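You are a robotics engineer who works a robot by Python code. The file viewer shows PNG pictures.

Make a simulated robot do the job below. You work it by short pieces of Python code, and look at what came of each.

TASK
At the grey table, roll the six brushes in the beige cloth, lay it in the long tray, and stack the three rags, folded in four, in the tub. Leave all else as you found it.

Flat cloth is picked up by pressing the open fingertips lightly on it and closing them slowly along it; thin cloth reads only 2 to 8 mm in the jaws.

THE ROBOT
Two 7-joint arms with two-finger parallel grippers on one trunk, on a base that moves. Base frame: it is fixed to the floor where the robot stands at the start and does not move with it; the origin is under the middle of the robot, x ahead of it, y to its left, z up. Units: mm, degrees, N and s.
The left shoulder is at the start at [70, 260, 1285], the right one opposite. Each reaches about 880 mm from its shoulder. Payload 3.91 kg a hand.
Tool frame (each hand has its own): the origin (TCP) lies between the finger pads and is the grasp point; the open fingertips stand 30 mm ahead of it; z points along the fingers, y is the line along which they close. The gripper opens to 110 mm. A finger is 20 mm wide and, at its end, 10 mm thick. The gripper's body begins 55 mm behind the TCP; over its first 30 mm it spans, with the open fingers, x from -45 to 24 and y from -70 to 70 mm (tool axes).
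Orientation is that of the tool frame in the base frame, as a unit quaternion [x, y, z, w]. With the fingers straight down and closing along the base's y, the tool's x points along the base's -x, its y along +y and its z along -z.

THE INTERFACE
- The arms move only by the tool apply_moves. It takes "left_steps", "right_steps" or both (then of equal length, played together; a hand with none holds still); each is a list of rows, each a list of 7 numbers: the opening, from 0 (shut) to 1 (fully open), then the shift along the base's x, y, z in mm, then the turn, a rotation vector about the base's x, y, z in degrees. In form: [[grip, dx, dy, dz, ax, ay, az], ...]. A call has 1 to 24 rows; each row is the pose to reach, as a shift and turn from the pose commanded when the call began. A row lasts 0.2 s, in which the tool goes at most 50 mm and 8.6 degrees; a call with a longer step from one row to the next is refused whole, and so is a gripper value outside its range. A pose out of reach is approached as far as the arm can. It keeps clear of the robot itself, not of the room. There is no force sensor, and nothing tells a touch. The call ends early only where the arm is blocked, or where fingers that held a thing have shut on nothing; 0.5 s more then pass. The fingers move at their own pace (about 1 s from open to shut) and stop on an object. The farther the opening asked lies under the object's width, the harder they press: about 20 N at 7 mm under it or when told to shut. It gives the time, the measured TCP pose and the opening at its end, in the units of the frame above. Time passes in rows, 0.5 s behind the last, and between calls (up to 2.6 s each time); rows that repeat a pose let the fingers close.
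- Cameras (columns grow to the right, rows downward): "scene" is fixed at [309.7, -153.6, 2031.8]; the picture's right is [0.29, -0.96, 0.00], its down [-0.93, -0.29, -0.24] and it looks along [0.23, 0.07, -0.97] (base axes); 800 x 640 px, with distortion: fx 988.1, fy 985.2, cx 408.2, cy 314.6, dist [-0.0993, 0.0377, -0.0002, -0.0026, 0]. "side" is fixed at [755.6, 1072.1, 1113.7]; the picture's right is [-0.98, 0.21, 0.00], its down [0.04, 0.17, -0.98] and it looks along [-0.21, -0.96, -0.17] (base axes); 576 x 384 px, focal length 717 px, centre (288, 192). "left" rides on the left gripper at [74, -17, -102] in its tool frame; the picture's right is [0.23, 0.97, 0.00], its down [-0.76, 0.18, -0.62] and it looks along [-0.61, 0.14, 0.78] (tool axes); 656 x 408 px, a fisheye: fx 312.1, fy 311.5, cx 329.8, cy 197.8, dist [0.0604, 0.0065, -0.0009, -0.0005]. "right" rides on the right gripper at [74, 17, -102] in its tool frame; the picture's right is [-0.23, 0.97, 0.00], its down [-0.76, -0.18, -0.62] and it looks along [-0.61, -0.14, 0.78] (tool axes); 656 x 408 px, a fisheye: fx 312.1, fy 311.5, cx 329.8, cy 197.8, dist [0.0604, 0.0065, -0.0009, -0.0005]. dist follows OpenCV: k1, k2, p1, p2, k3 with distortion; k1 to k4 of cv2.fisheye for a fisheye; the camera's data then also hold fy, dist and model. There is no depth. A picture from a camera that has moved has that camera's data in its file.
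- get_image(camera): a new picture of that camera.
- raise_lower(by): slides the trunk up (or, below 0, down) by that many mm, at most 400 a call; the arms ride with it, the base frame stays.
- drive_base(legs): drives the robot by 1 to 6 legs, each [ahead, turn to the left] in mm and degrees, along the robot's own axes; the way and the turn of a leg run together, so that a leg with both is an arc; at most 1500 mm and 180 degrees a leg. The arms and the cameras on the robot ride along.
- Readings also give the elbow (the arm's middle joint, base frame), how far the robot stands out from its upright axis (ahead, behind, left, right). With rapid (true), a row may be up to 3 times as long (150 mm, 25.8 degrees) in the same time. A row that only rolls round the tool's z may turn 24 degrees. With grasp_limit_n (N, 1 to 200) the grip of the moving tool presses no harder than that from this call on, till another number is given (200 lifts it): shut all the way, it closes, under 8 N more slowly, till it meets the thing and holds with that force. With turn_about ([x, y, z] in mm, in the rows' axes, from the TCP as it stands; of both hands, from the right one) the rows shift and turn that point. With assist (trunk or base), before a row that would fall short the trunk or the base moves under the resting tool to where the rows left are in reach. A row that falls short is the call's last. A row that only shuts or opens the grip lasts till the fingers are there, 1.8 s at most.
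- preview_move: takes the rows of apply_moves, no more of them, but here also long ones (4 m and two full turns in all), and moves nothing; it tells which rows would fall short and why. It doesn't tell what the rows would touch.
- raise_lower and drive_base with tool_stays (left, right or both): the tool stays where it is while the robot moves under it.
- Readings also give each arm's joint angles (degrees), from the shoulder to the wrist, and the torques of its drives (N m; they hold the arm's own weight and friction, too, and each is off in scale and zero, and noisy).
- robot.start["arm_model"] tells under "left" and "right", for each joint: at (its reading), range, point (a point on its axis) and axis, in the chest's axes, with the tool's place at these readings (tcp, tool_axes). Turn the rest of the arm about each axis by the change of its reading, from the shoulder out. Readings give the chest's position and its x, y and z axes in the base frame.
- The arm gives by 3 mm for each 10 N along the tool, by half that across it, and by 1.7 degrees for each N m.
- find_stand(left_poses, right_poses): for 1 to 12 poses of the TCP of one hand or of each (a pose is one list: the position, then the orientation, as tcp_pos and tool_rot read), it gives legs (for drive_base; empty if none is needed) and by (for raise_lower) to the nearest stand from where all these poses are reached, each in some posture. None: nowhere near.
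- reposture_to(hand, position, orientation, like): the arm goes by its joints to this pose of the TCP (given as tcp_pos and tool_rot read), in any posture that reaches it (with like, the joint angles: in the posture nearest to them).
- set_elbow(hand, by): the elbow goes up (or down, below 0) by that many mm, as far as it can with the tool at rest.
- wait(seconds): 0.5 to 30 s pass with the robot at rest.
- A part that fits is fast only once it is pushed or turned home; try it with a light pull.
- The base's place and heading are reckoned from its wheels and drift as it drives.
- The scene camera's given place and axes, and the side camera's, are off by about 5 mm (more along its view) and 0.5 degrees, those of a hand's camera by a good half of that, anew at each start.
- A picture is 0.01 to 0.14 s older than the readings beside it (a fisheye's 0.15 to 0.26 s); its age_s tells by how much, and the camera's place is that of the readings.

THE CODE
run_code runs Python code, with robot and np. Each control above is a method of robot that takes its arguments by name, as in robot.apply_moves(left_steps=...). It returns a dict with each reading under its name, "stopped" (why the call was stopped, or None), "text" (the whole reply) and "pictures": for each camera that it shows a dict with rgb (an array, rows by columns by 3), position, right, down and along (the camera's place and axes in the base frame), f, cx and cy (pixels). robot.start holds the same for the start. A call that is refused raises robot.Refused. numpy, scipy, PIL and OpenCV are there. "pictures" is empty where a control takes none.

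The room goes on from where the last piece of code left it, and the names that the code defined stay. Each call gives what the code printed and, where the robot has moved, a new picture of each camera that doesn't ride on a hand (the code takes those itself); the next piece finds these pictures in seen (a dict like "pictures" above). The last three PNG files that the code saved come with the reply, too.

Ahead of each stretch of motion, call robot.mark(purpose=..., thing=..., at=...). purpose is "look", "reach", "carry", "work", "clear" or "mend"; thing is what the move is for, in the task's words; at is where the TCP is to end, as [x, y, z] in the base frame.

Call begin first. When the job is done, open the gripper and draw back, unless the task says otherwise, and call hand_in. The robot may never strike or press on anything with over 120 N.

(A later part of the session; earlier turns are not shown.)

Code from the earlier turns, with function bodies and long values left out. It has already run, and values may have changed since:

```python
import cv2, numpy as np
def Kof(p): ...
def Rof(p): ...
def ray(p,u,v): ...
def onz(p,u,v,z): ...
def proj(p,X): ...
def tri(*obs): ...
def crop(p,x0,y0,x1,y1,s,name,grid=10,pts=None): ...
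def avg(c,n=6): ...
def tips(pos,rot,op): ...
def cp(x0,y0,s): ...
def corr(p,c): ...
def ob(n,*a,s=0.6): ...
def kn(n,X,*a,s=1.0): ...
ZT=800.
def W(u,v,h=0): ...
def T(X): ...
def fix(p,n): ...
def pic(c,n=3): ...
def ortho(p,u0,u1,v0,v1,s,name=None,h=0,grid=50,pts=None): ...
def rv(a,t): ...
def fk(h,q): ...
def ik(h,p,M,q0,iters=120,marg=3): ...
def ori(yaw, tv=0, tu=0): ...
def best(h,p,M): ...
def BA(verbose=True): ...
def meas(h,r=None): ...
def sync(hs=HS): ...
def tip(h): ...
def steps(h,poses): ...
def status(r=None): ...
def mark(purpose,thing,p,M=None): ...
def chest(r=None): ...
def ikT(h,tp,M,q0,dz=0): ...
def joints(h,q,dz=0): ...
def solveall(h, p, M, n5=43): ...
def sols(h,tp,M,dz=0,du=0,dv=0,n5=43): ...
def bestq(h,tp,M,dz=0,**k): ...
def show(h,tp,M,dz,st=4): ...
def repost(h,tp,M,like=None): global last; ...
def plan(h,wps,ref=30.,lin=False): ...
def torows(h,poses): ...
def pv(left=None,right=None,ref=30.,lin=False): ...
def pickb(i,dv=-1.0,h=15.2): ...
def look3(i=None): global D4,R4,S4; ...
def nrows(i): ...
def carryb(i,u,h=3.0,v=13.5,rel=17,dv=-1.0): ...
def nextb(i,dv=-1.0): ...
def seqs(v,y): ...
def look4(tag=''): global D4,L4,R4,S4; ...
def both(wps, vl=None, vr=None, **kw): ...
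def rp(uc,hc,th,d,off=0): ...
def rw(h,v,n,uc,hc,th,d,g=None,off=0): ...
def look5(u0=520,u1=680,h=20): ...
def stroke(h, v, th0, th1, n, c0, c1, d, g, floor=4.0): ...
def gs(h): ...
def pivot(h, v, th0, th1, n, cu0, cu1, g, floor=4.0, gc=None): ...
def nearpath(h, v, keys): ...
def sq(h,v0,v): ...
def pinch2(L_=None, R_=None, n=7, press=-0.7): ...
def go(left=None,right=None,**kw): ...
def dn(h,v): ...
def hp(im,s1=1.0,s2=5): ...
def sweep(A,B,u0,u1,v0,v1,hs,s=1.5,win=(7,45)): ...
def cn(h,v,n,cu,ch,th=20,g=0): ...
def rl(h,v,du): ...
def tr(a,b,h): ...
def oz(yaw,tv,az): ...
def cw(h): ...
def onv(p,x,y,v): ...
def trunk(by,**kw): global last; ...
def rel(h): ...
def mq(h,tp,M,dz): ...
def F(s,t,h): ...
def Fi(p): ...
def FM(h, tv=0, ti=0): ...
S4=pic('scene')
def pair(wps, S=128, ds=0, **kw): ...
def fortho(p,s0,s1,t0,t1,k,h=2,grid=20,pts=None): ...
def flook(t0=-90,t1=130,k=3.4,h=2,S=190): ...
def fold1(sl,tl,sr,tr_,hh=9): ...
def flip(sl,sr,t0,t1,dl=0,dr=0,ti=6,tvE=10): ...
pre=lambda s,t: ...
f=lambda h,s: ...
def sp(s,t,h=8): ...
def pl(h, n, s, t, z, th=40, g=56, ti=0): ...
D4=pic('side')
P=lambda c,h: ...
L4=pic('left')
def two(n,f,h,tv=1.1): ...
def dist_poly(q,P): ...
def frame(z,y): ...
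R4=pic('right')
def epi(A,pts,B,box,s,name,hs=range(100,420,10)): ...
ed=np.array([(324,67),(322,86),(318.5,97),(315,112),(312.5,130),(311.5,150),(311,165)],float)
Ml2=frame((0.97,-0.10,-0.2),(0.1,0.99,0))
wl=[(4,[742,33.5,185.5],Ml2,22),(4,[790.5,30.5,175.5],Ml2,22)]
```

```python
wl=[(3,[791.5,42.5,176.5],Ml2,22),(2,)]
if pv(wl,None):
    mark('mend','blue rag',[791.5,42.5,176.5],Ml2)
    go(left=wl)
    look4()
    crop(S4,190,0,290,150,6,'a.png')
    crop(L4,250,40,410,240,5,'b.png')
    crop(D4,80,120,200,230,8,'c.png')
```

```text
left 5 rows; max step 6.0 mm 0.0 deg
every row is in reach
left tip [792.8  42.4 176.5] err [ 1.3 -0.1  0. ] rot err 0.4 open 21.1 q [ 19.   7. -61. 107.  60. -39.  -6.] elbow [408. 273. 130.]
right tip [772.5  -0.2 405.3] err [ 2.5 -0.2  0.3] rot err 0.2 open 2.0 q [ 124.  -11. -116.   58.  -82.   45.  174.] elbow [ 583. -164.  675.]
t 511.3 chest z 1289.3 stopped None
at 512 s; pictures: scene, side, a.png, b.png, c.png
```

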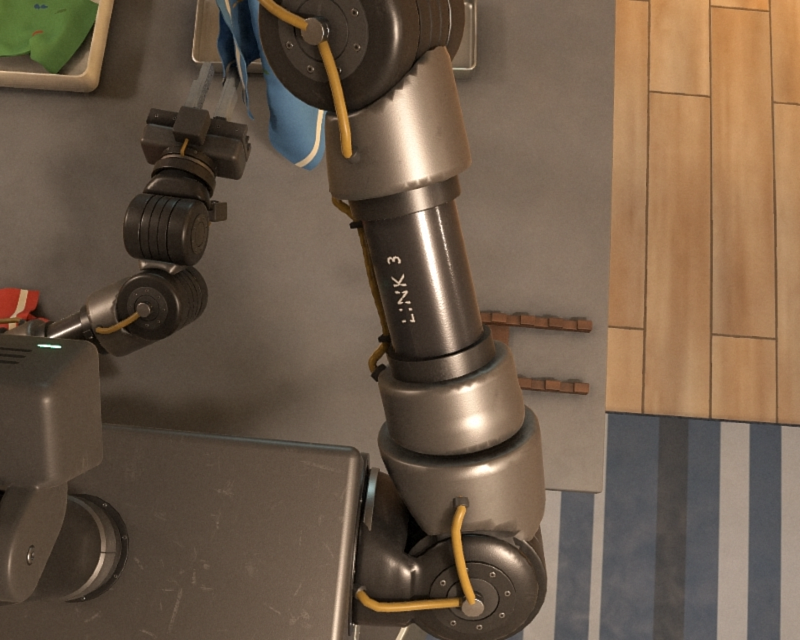

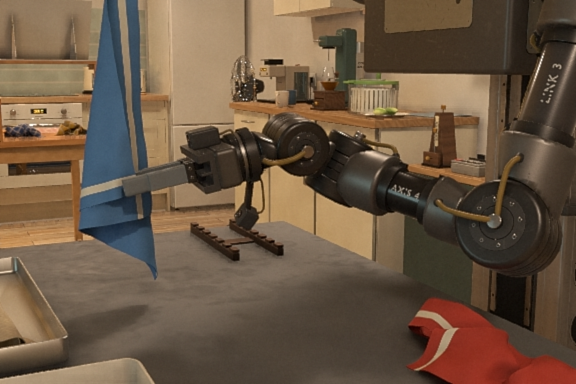

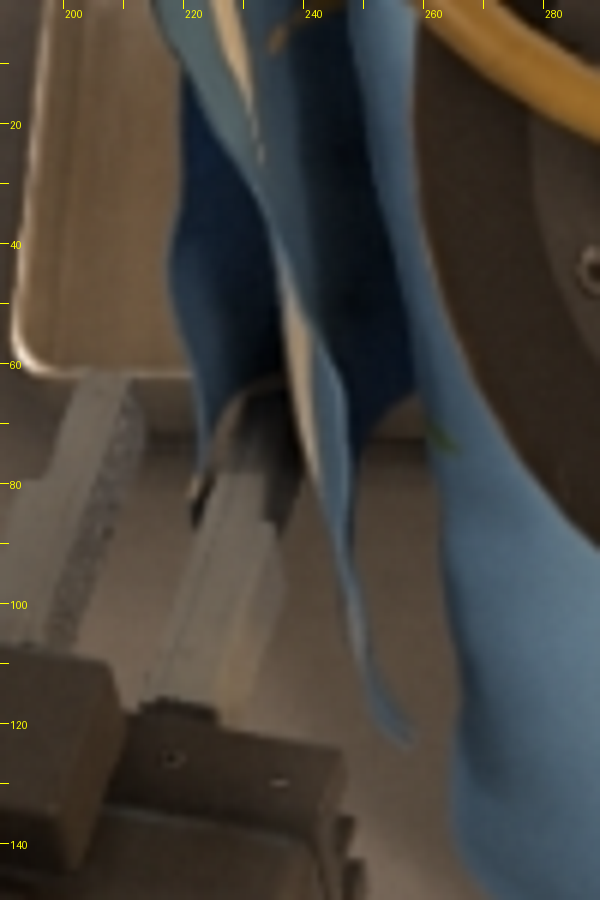

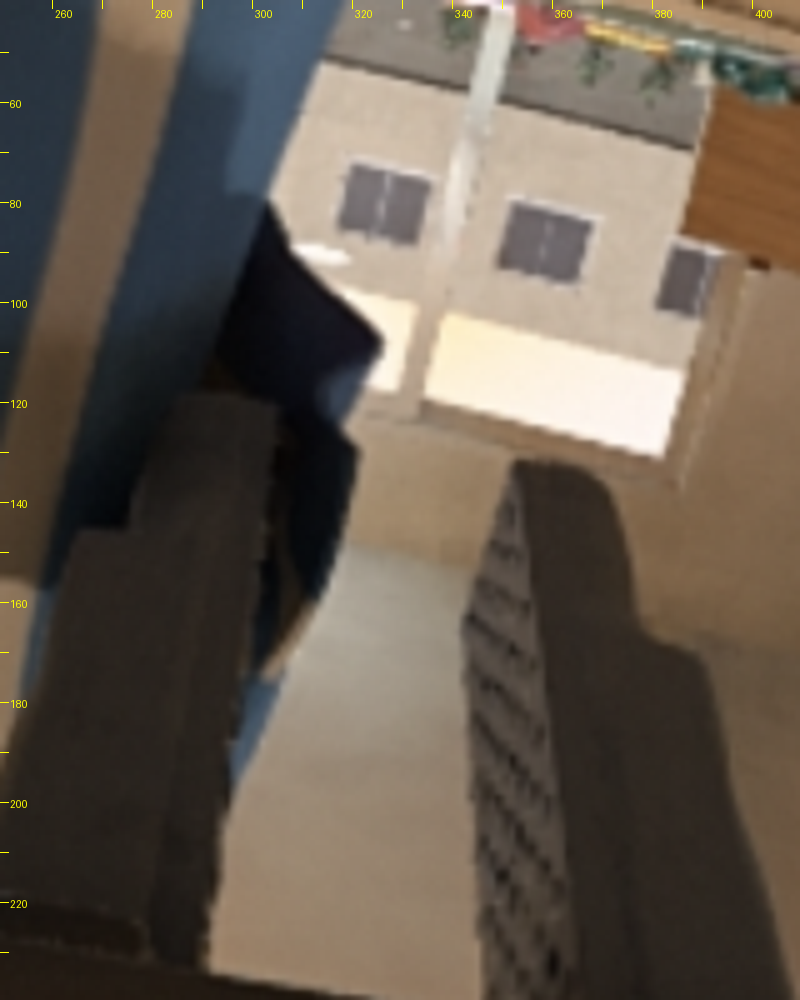

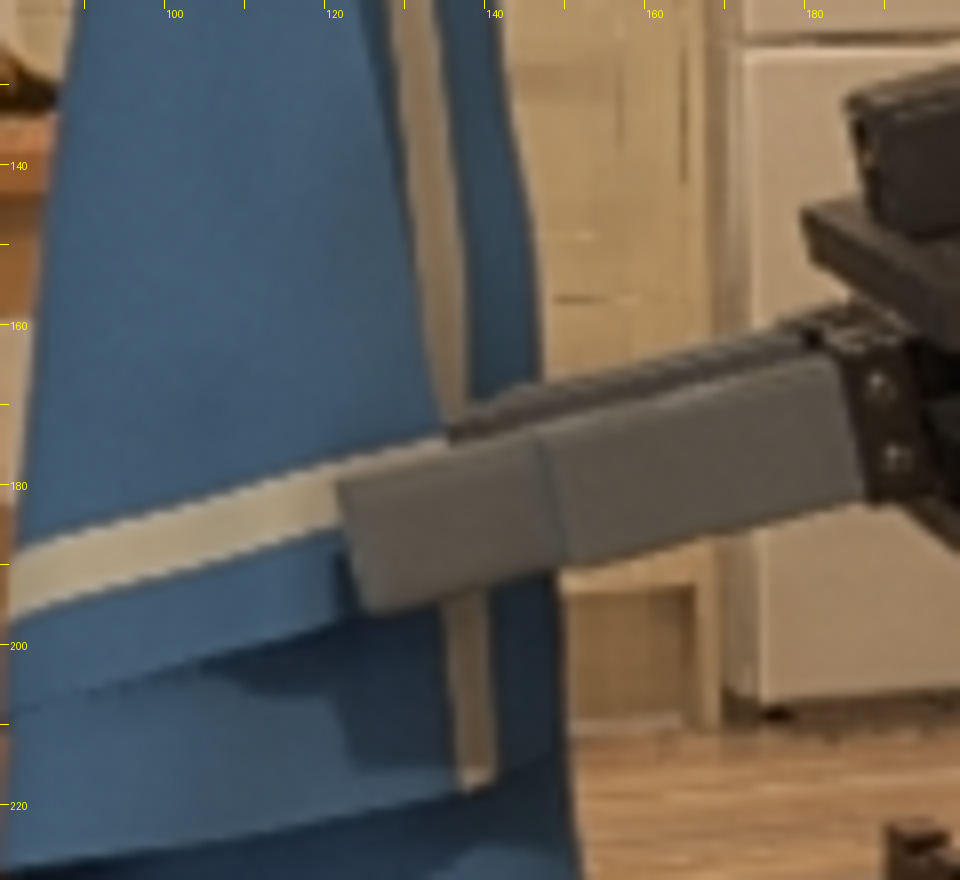

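```python
go(left=[(4,[794,40,176],Ml2,0),(2,)])
look4()
crop(S4,190,0,290,150,6,'a.png')
crop(L4,250,40,410,240,5,'b.png')
crop(D4,80,120,200,230,8,'c.png')
```

```text
left tip [795.2  39.4 176. ] err [ 1.2 -0.6  0. ] rot err 0.4 open 2.0 q [ 19.   6. -61. 106.  60. -39.  -6.] elbow [411. 271. 130.]
right tip [772.5  -0.2 405.3] err [ 2.5 -0.2  0.3] rot err 0.2 open 2.0 q [ 124.  -11. -116.   58.  -82.   45.  174.] elbow [ 583. -164.  675.]
t 520.6 chest z 1289.3 stopped None
at 521 s; pictures: scene, side, a.png, b.png, c.png
```

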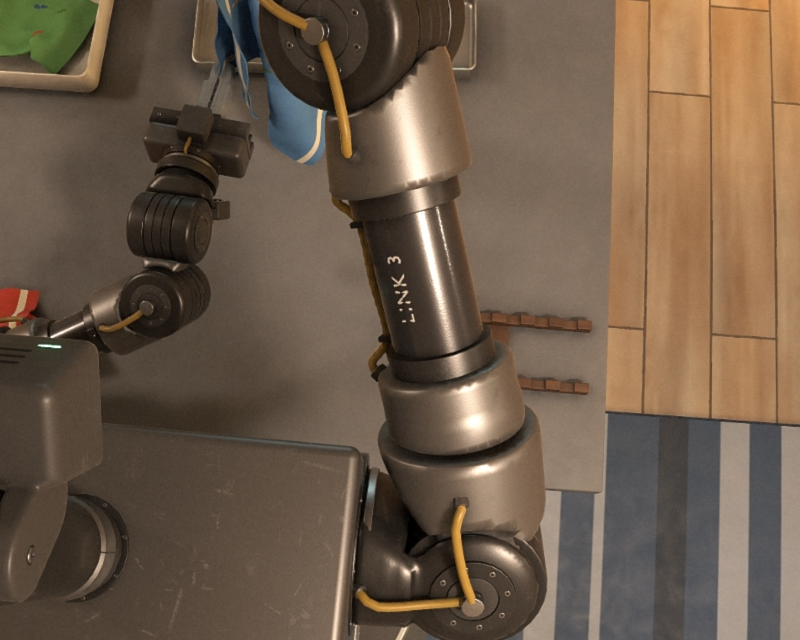

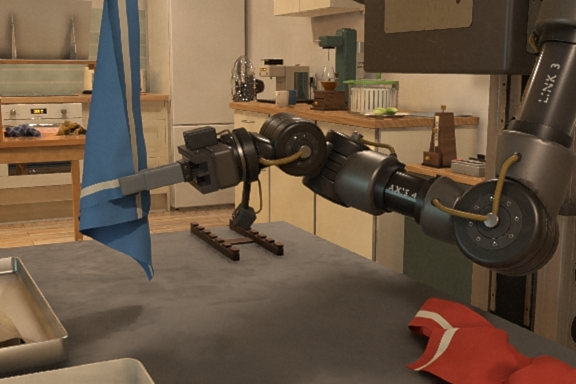

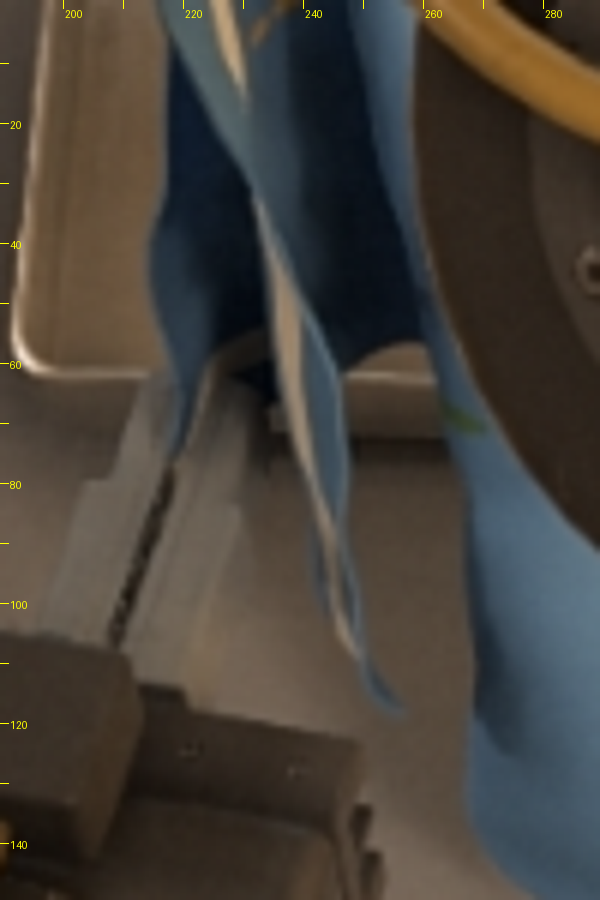

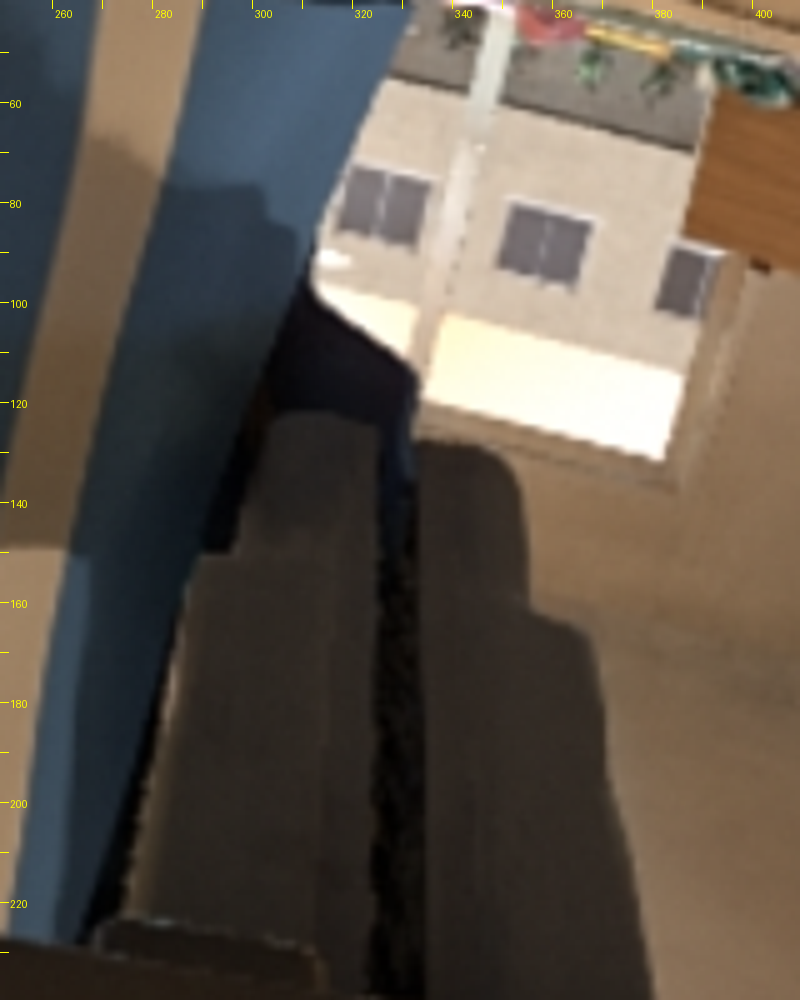

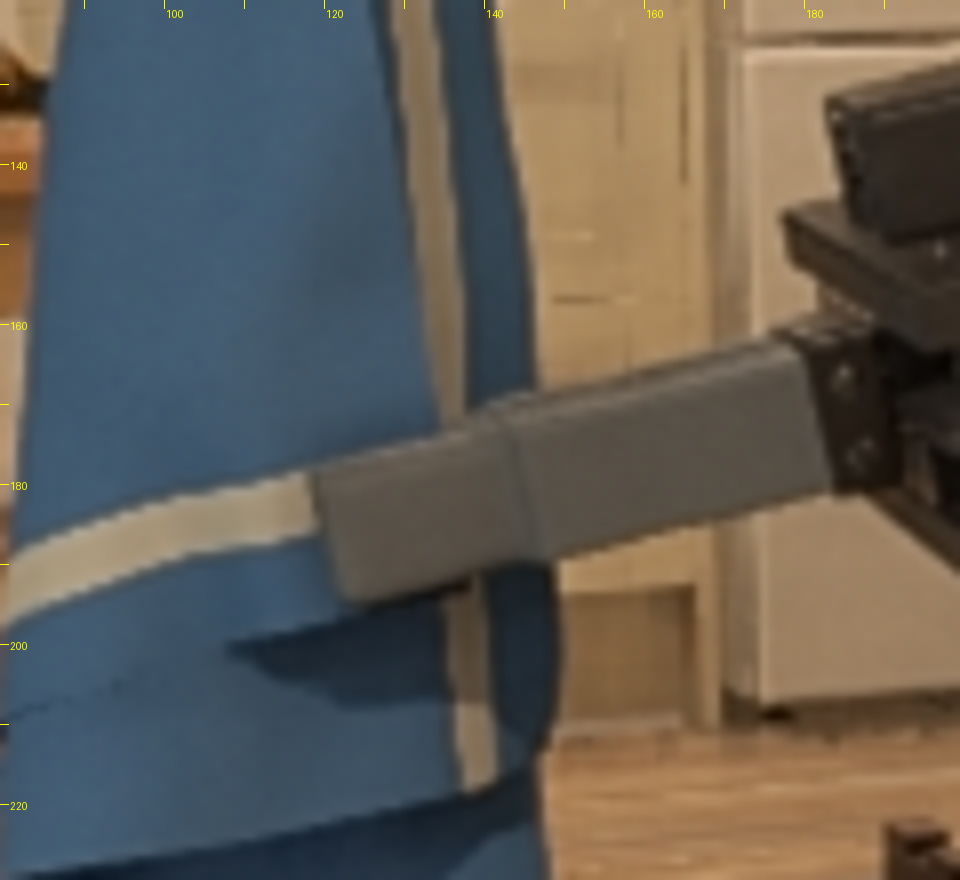

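```python
from scipy.spatial.transform import Rotation as Rot, Slerp
def mid(A,B,f): return Slerp([0,1],Rot.from_matrix(np.array([A,B])))(f).as_matrix()
Mm=mid(Ml2,ori(-90),0.5)
wr=[(7,[715,-70,385],ori(35),0),(7,[640,-112,318],ori(90),0),(3,[625,-112,291],ori(90),0)]
wl=[(7,[720,105,228],Mm,0),(7,[640,143,312],ori(-90),0),(3,[625,147,297],ori(-90),0)]
if pv(wl,wr):
    mark('work','blue rag',[625,147,297],ori(-90))
    go(left=wl,right=wr)
    robot.wait(seconds=1)
    look4()
    crop(S4,0,60,400,300,3,'a.png')
```

```text
left 17 rows; max step 21.0 mm 7.8 deg
right 17 rows; max step 17.8 mm 7.9 deg
left hand would fall short: row 4 (row 4: the arm can't take that pose from this posture; short by 6.0 mm and 3.0 degrees; another posture of the arm reaches the last pose; with assist the robot looks for a place from which the rows are in reach)
at 521 s; pictures: scene, side
```

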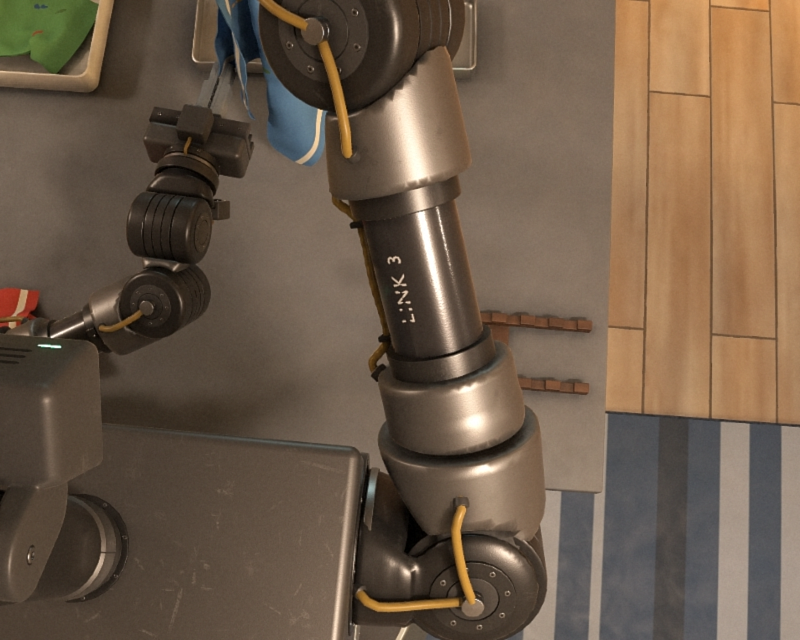

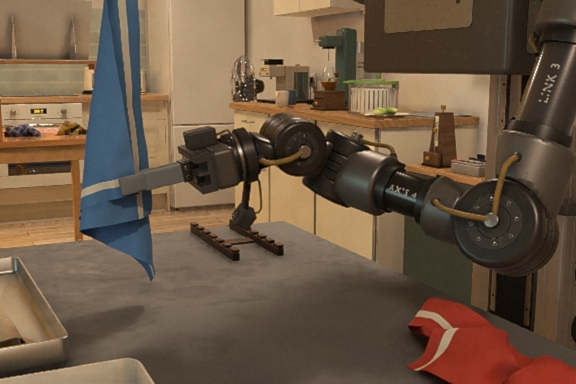

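```python
Mm=frame((0.45,-0.70,-0.55),(0.85,0.52,0))
wr=[(8,[715,-70,385],ori(35),0),(8,[640,-112,318],ori(90),0),(2,[625,-112,291],ori(90),0)]
wl=[(8,[715,105,228],Mm,0),(8,[640,143,312],ori(-90),0),(2,[625,147,297],ori(-90),0)]
if pv(wl,wr):
    mark('work','blue rag',[625,147,297],ori(-90))
    go(left=wl,right=wr)
    robot.wait(seconds=1)
    look4()
    crop(S4,0,60,400,300,3,'a.png')
```

```text
left 18 rows; max step 18.3 mm 8.0 deg
right 18 rows; max step 16.1 mm 6.9 deg
every row is in reach
left tip [626.1 147.2 296.9] err [ 1.1  0.2 -0.1] rot err 0.6 open 2.0 q [ 119.   24. -107.  125.  -70.   19.  101.] elbow [591. 378. 648.]
right tip [ 625.3 -112.6  289.9] err [ 0.3 -0.6 -1.1] rot err 0.2 open 2.0 q [ 126.   13. -119.  122.  -55.   20.  107.] elbow [ 584. -323.  691.]
t 525.3 chest z 1289.5 stopped None
at 527 s; pictures: scene, side, c.png, b.png, a.png
```

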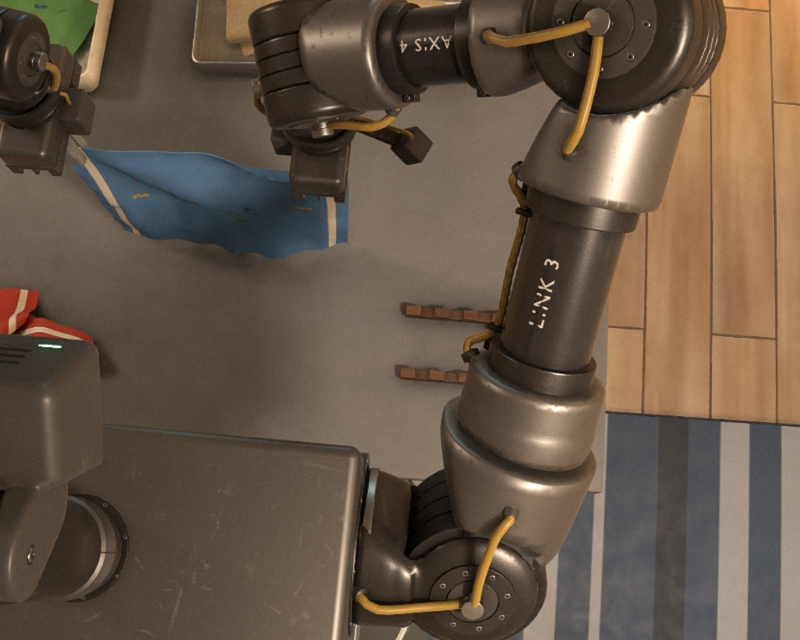

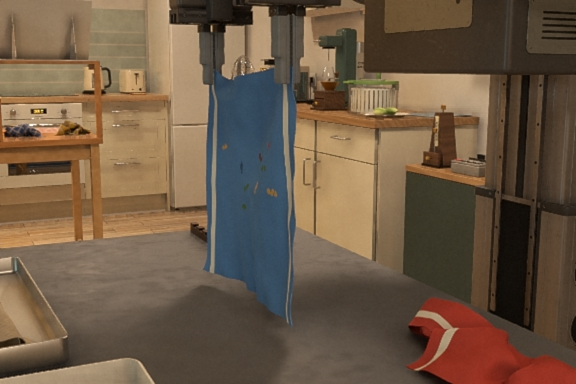

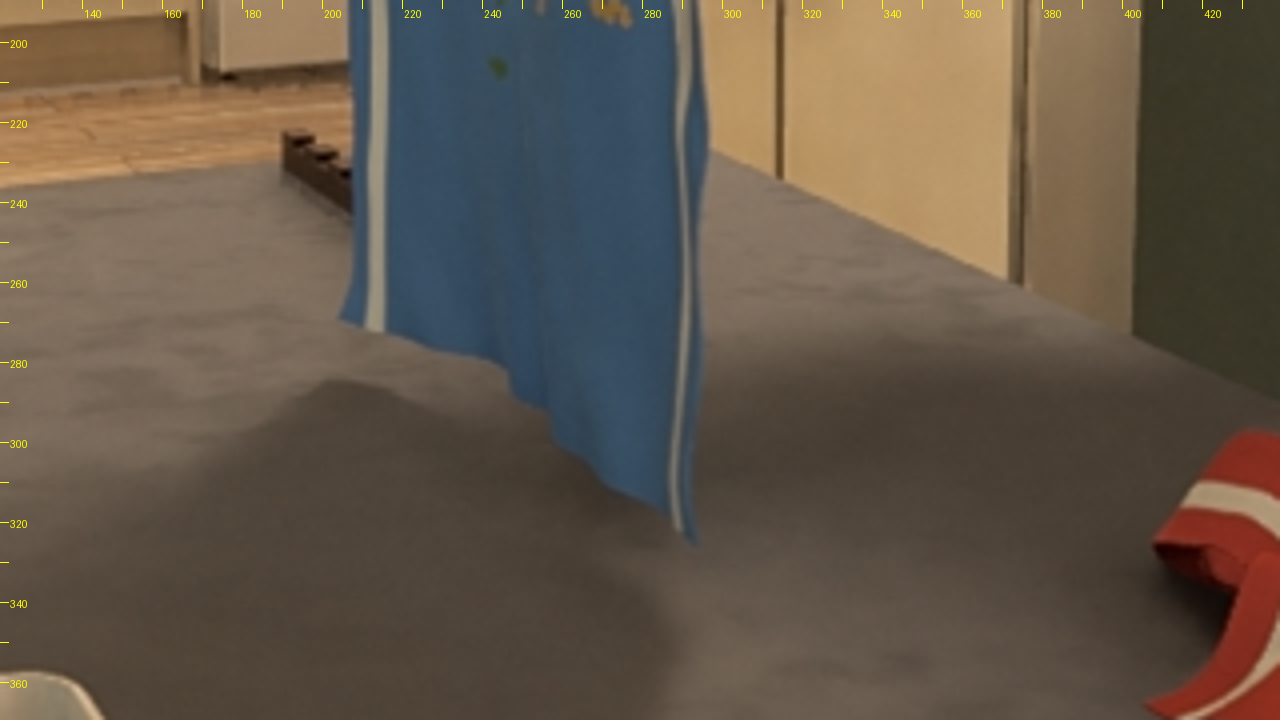

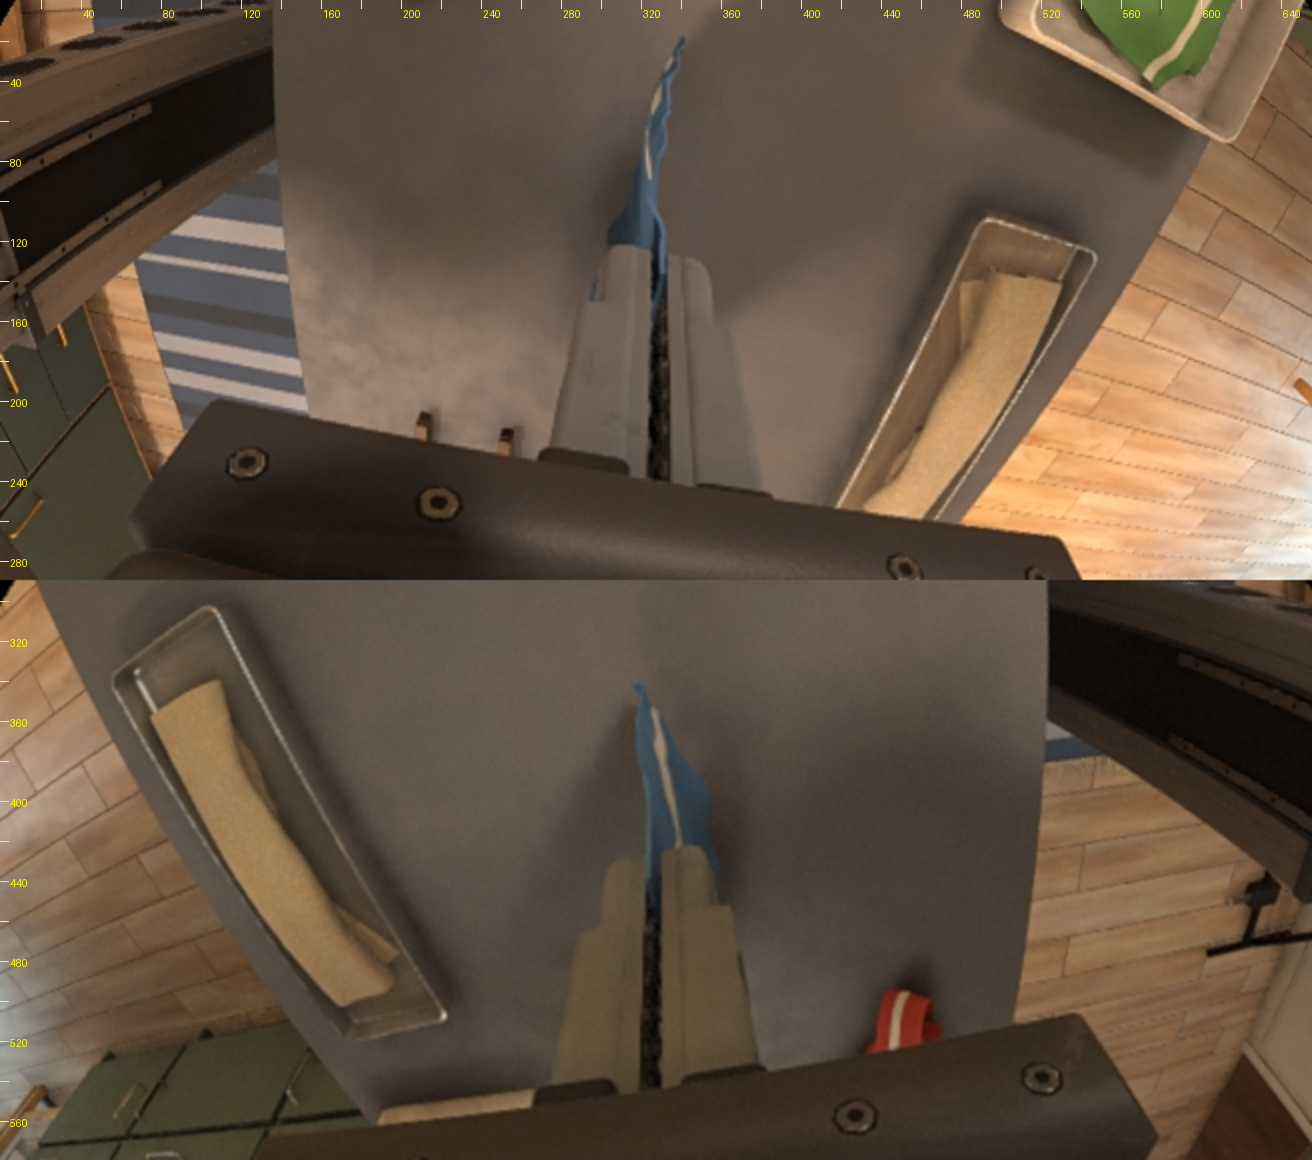

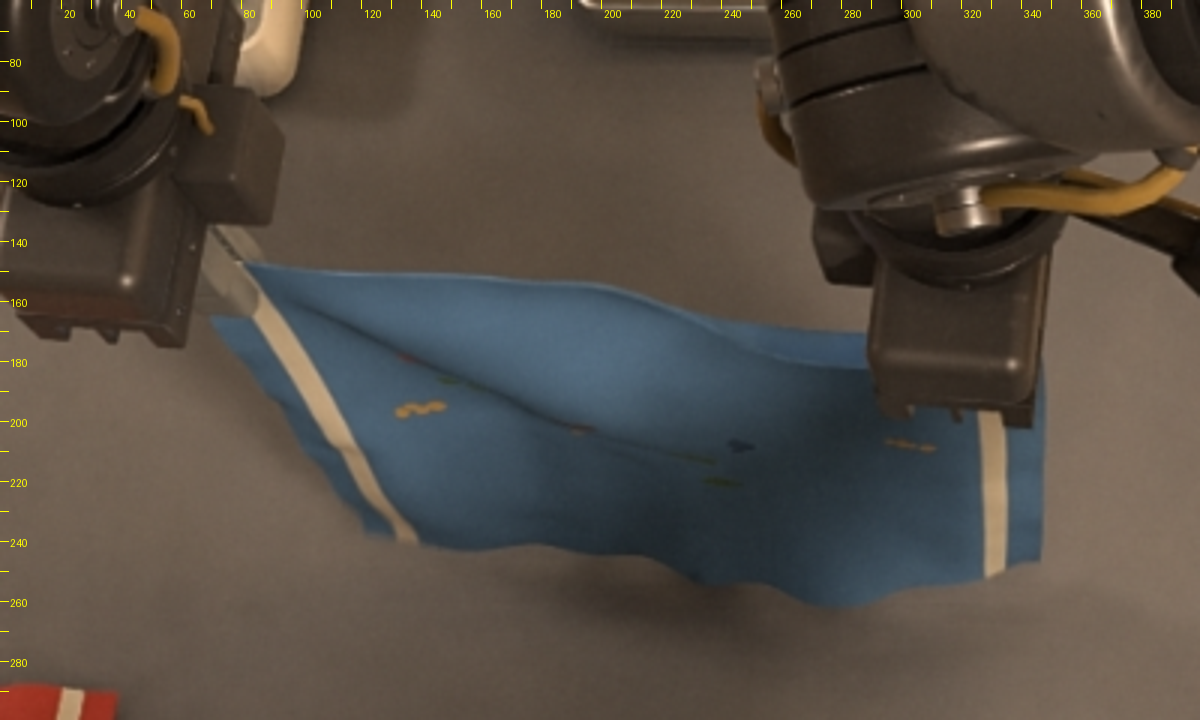

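```python
for nm,a in [('LB',((S4,121.5,238),(D4,294,326),(L4,341,18))),('RB',((S4,347,246.5),(D4,204.5,269),(R4,317,52)))]:
    X,e=tri(*a); print(nm,np.round(T(X),1),e)
crop(D4,190,50,310,110,9,'a.png')
```

```text
LB [630.  176.1  20.4] [5.6 2.5 3.3]
RB [ 641.8 -110.1   15. ] [2.9 2.5 1.3]
at 527 s; pictures: a.png
```

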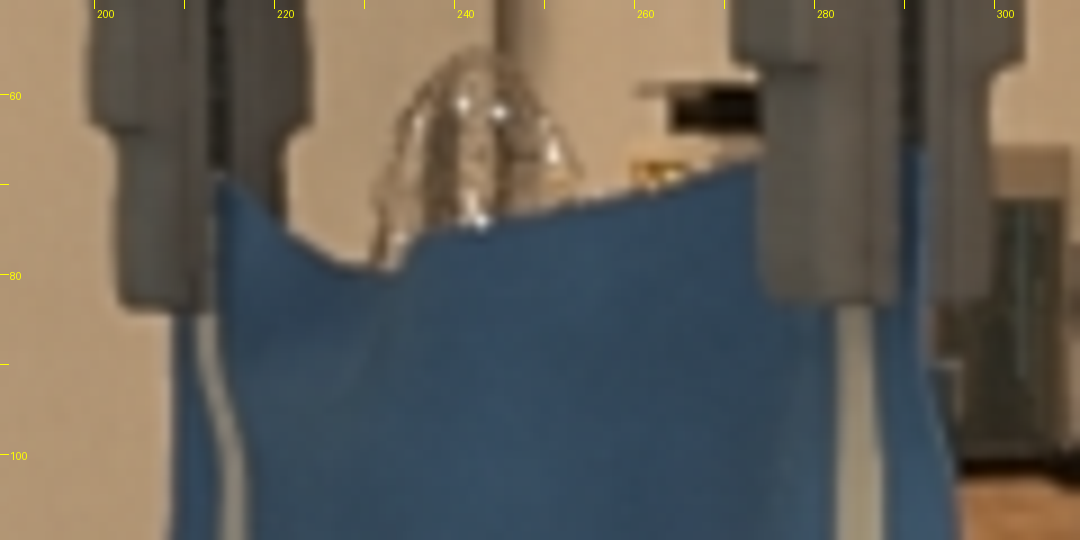

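```python
P=[(2,630,264),(3,662,255),(2,692,236),(3,738,194),(4,798,130)]
wr=[(n,[u,-112,h],ori(90),0) for n,u,h in P]
wl=[(n,[u,148,h+1],ori(-90),0) for n,u,h in P]
if pv(wl,wr):
    mark('work','blue rag',[798,148,131],ori(-90))
    go(left=wl,right=wr)
    look4()
    ortho(S4,580,860,-180,220,3,'a.png',2,20)
```

```text
left 14 rows; max step 22.5 mm 0.0 deg
right 14 rows; max step 22.5 mm 0.0 deg
every row is in reach
left tip [798.5 147.9 130.9] err [ 0.5 -0.1 -0.1] rot err 0.5 open 2.0 q [  98.   12. -122.   76.  -62.   15.   66.] elbow [646. 305. 517.]
right tip [ 799.1 -113.3  129.7] err [ 1.1 -1.3 -0.3] rot err 0.3 open 2.0 q [ 100.    4. -128.   74.  -56.   20.   73.] elbow [ 648. -266.  530.]
t 532.3 chest z 1289.0 stopped None
at 532 s; pictures: scene, side, c.png, b.png, a.png
```

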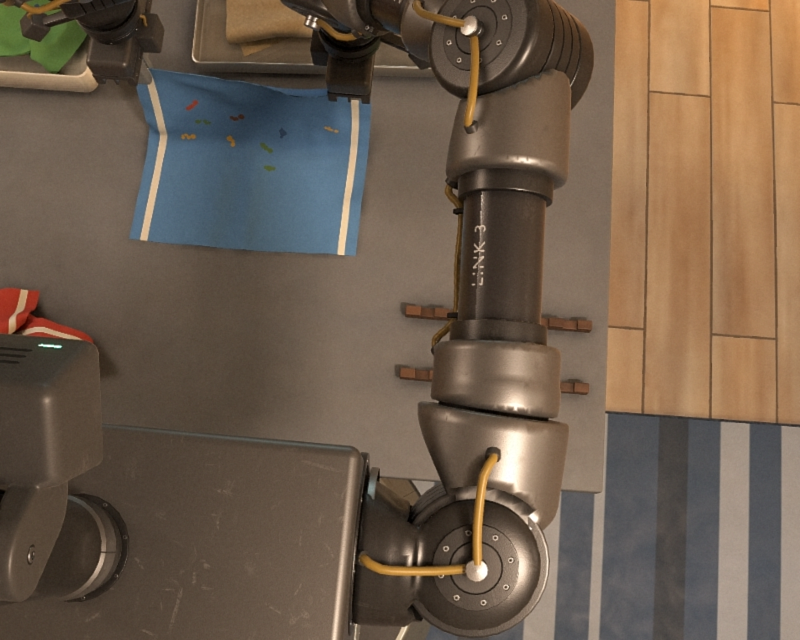

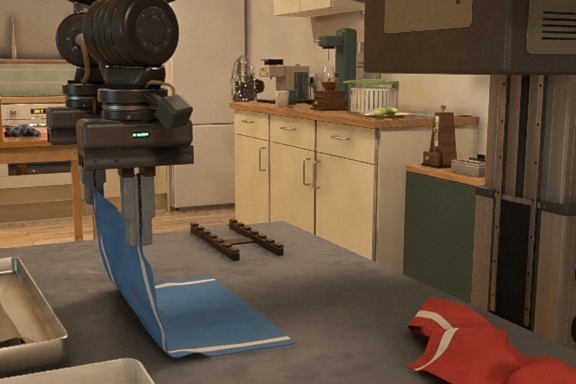

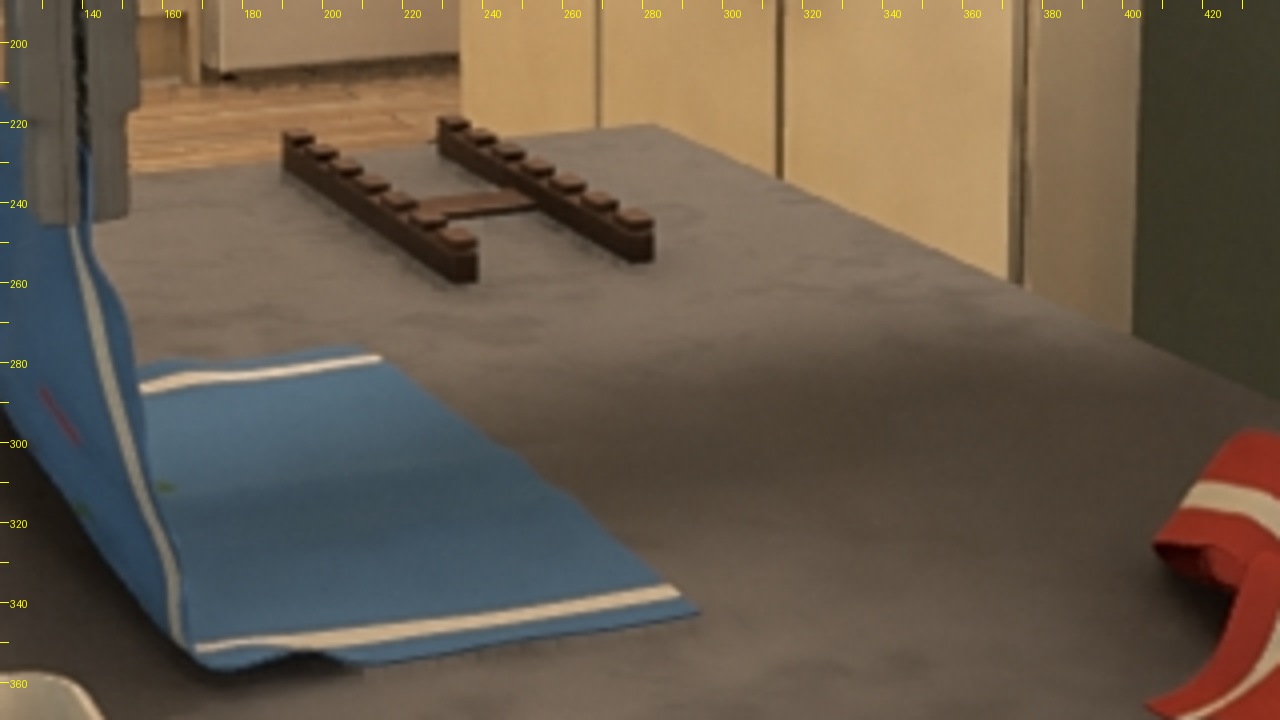

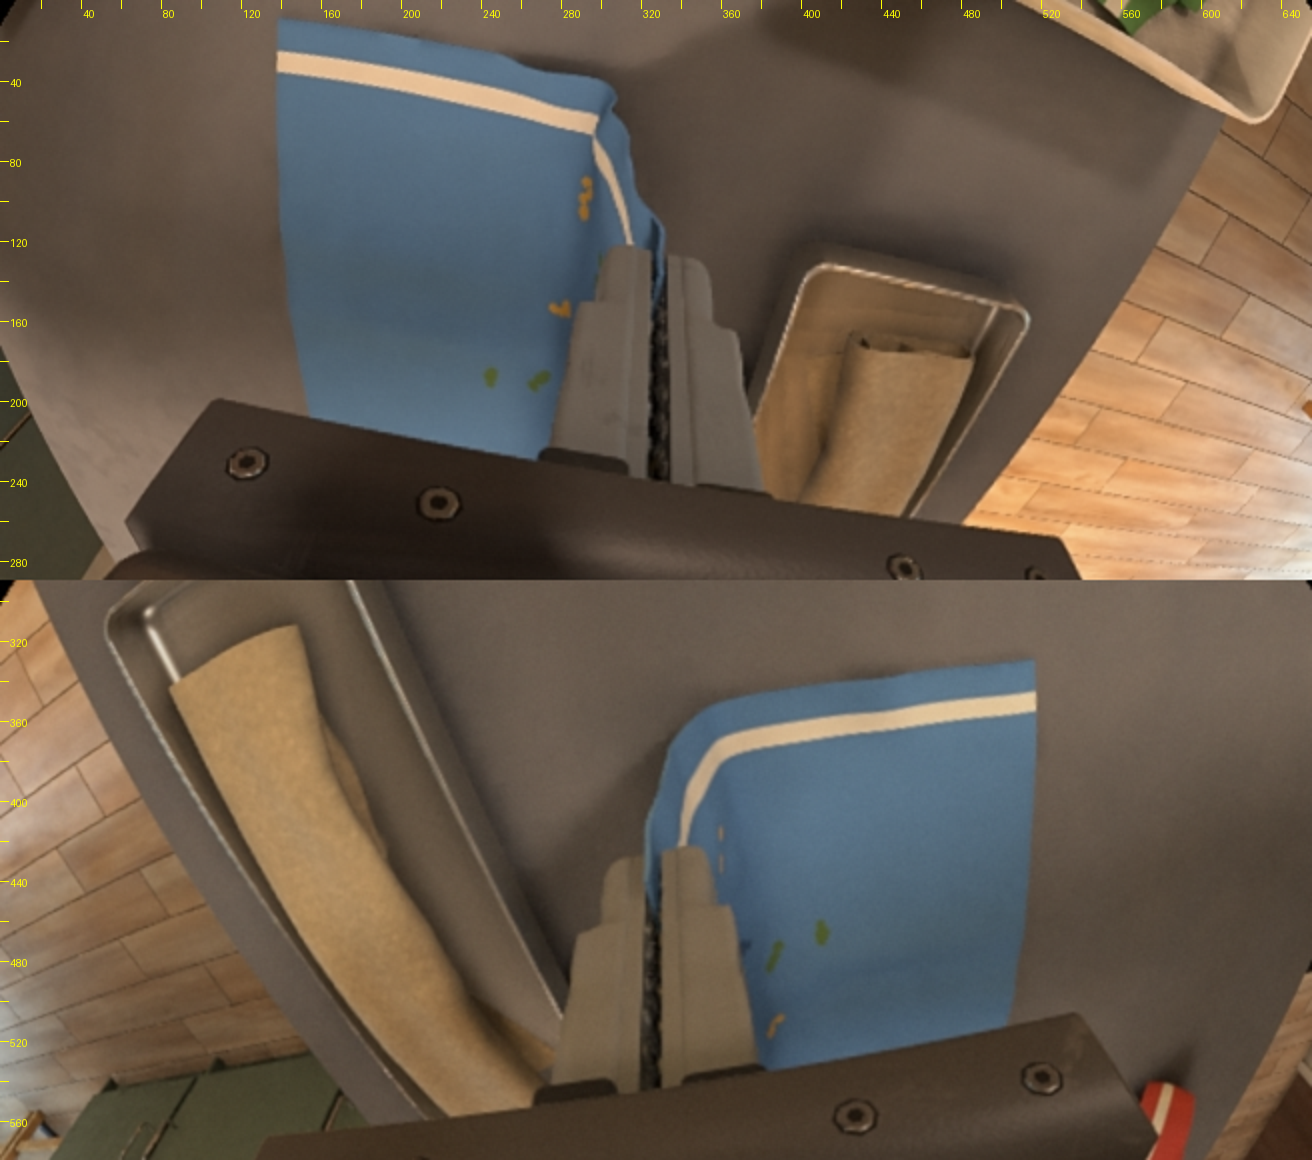

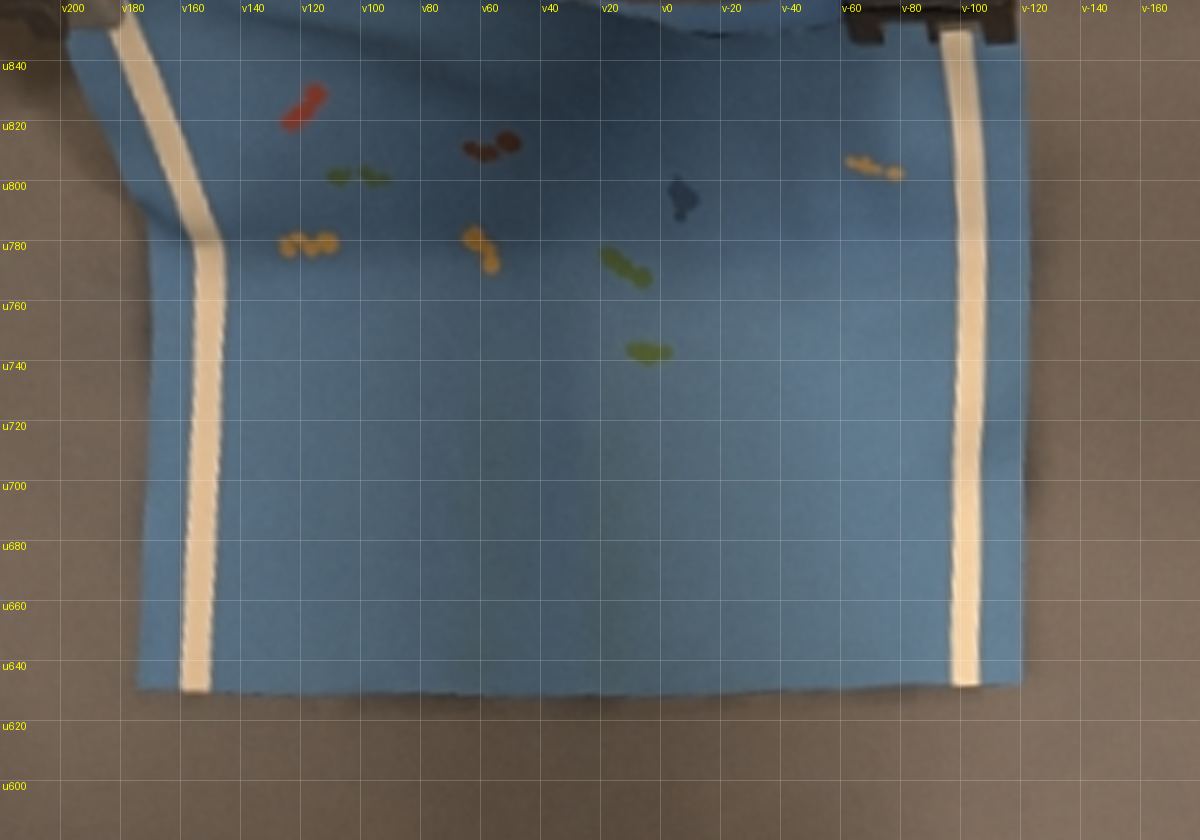

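```python
A=[(3,758,110,12),(3,718,88,25),(3,686,56,36),(2,668,32,43),(2,660,15,45)]
wr=[(n,[u,v,h],ori(90,tv),0) for (n,u,h,tv),v in zip(A,(-108,-105,-103,-102.5,-102.5))]
wl=[(n,[u+du,v,h+dh],ori(-90,tv),0) for (n,u,h,tv),v,du,dh in zip(A,(152,155,157.5,158,158),(-1,-3,-6,-7,-7),(3,3,1,0,0))]
if pv(wl,wr):
    mark('work','blue rag',[653,158,15],ori(-90,45))
    go(left=wl,right=wr)
    look4()
    ortho(S4,580,860,-180,220,3,'a.png',3,20)
```

```text
left 13 rows; max step 18.6 mm 4.3 deg
right 13 rows; max step 17.7 mm 4.3 deg
left hand would fall short: row 12, 13 (row 12: joint 3, 5 at its end (1 is at the shoulder); short by 5.0 mm and 1.0 degrees; another posture of the arm reaches the last pose; with assist the robot looks for a place from which the rows are in reach)
at 532 s; pictures: scene, side
```

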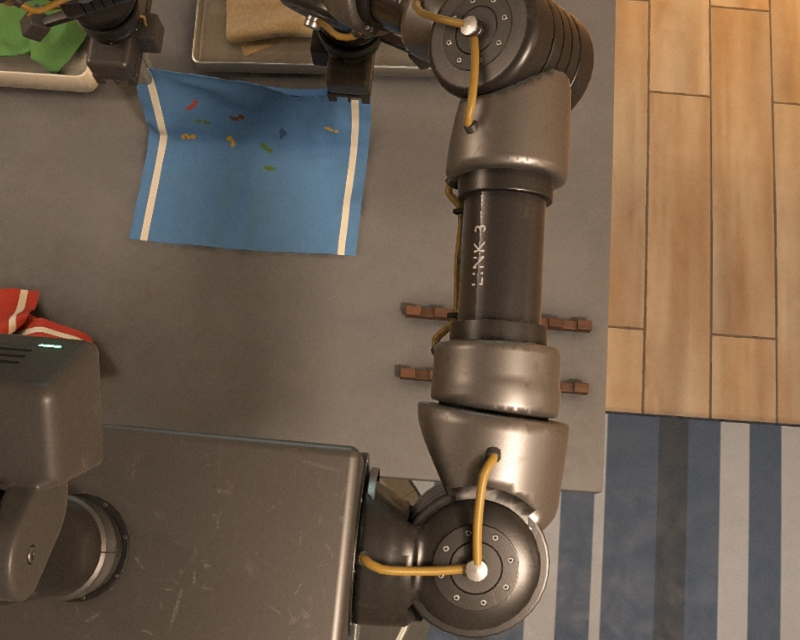

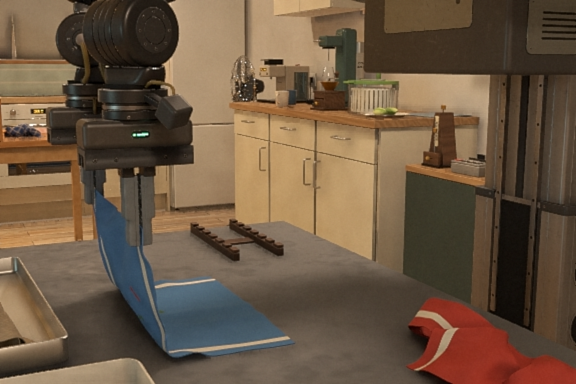

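```python
for tl in (42,40,38,36):
    wl=[(3,[757,152,113],ori(-90,11),0),(3,[715,155,91],ori(-90,22),0),(3,[680,157.5,57],ori(-90,31),0),(2,[661,158,32],ori(-90,tl-2),0),(2,[653,158,14],ori(-90,tl),0),(3,[630,158,30],ori(-90,tl-3),12)]
    print(tl); pv(wl,None)
pv(None,wr+[(3,[635,-102.5,33],ori(90,45),12)])
```

```text
42
left 16 rows; max step 19.0 mm 4.5 deg
every row is in reach
40
left 16 rows; max step 18.5 mm 3.7 deg
every row is in reach
38
left 16 rows; max step 18.1 mm 3.7 deg
every row is in reach
36
left 16 rows; max step 18.1 mm 3.7 deg
every row is in reach
right 16 rows; max step 17.7 mm 4.3 deg
right hand would fall short: row 14, 15, 16 (row 14: joint 3, 5 at its end (1 is at the shoulder); short by 7.0 mm and 0.0 degrees; another posture of the arm reaches the last pose; with assist the robot looks for a place from which the rows are in reach)
at 532 s; pictures: scene, side
```

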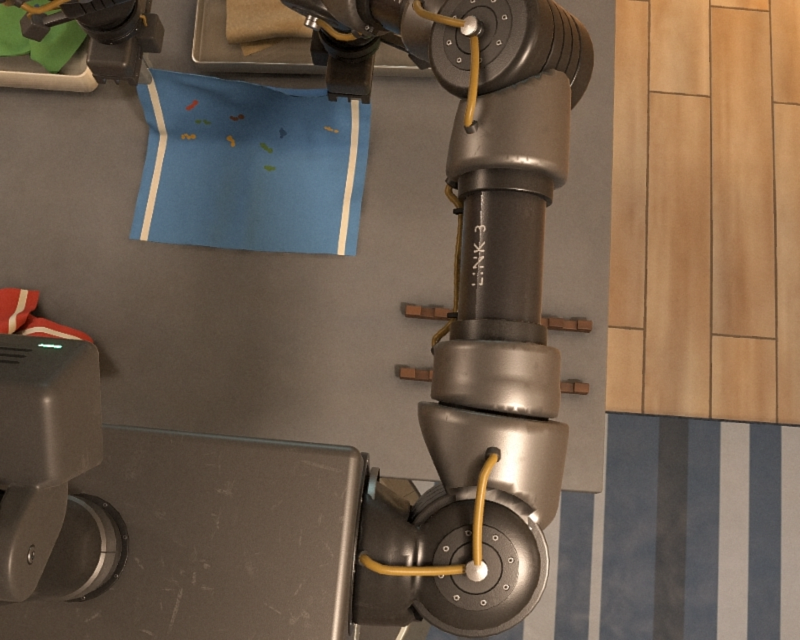

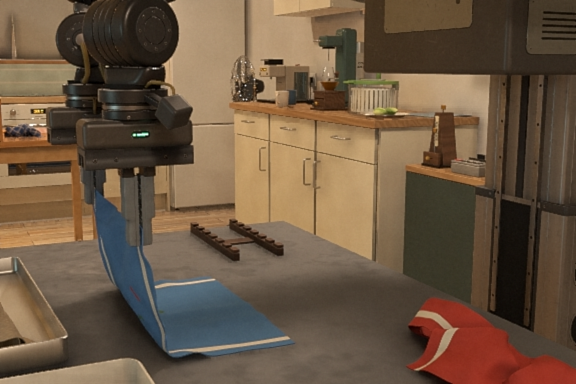

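```python
tl=40
wl=[(3,[757,152,113],ori(-90,11),0),(3,[715,155,91],ori(-90,22),0),(3,[680,157.5,57],ori(-90,31),0),(2,[662,158,32],ori(-90,38),0),(2,[654,158,14],ori(-90,tl),0)]
wr=[(3,[758,-108,110],ori(90,11),0),(3,[718,-105,88],ori(90,22),0),(3,[686,-103,56],ori(90,31),0),(2,[669,-102.5,32],ori(90,38),0),(2,[661,-102.5,14],ori(90,tl),0)]
if pv(wl,wr):
    mark('work','blue rag',[654,158,14],ori(-90,40))
    go(left=wl,right=wr)
    look4()
    ortho(S4,580,860,-180,220,3,'a.png',3,20)
```

```text
left 13 rows; max step 18.2 mm 3.7 deg
right 13 rows; max step 17.3 mm 3.7 deg
every row is in reach
left tip [655.2 157.3  14. ] err [ 1.2 -0.7 -0. ] rot err 0.2 open 2.0 q [  77.    7. -136.  117.  -77.  -69.  126.] elbow [636. 277. 377.]
right tip [ 661.5 -103.    14. ] err [ 0.5 -0.5 -0. ] rot err 0.3 open 2.0 q [  80.   -7. -139.  111.  -76.  -60.  133.] elbow [ 634. -198.  395.]
t 536.0 chest z 1289.0 stopped None
at 536 s; pictures: scene, side, c.png, b.png, a.png
```

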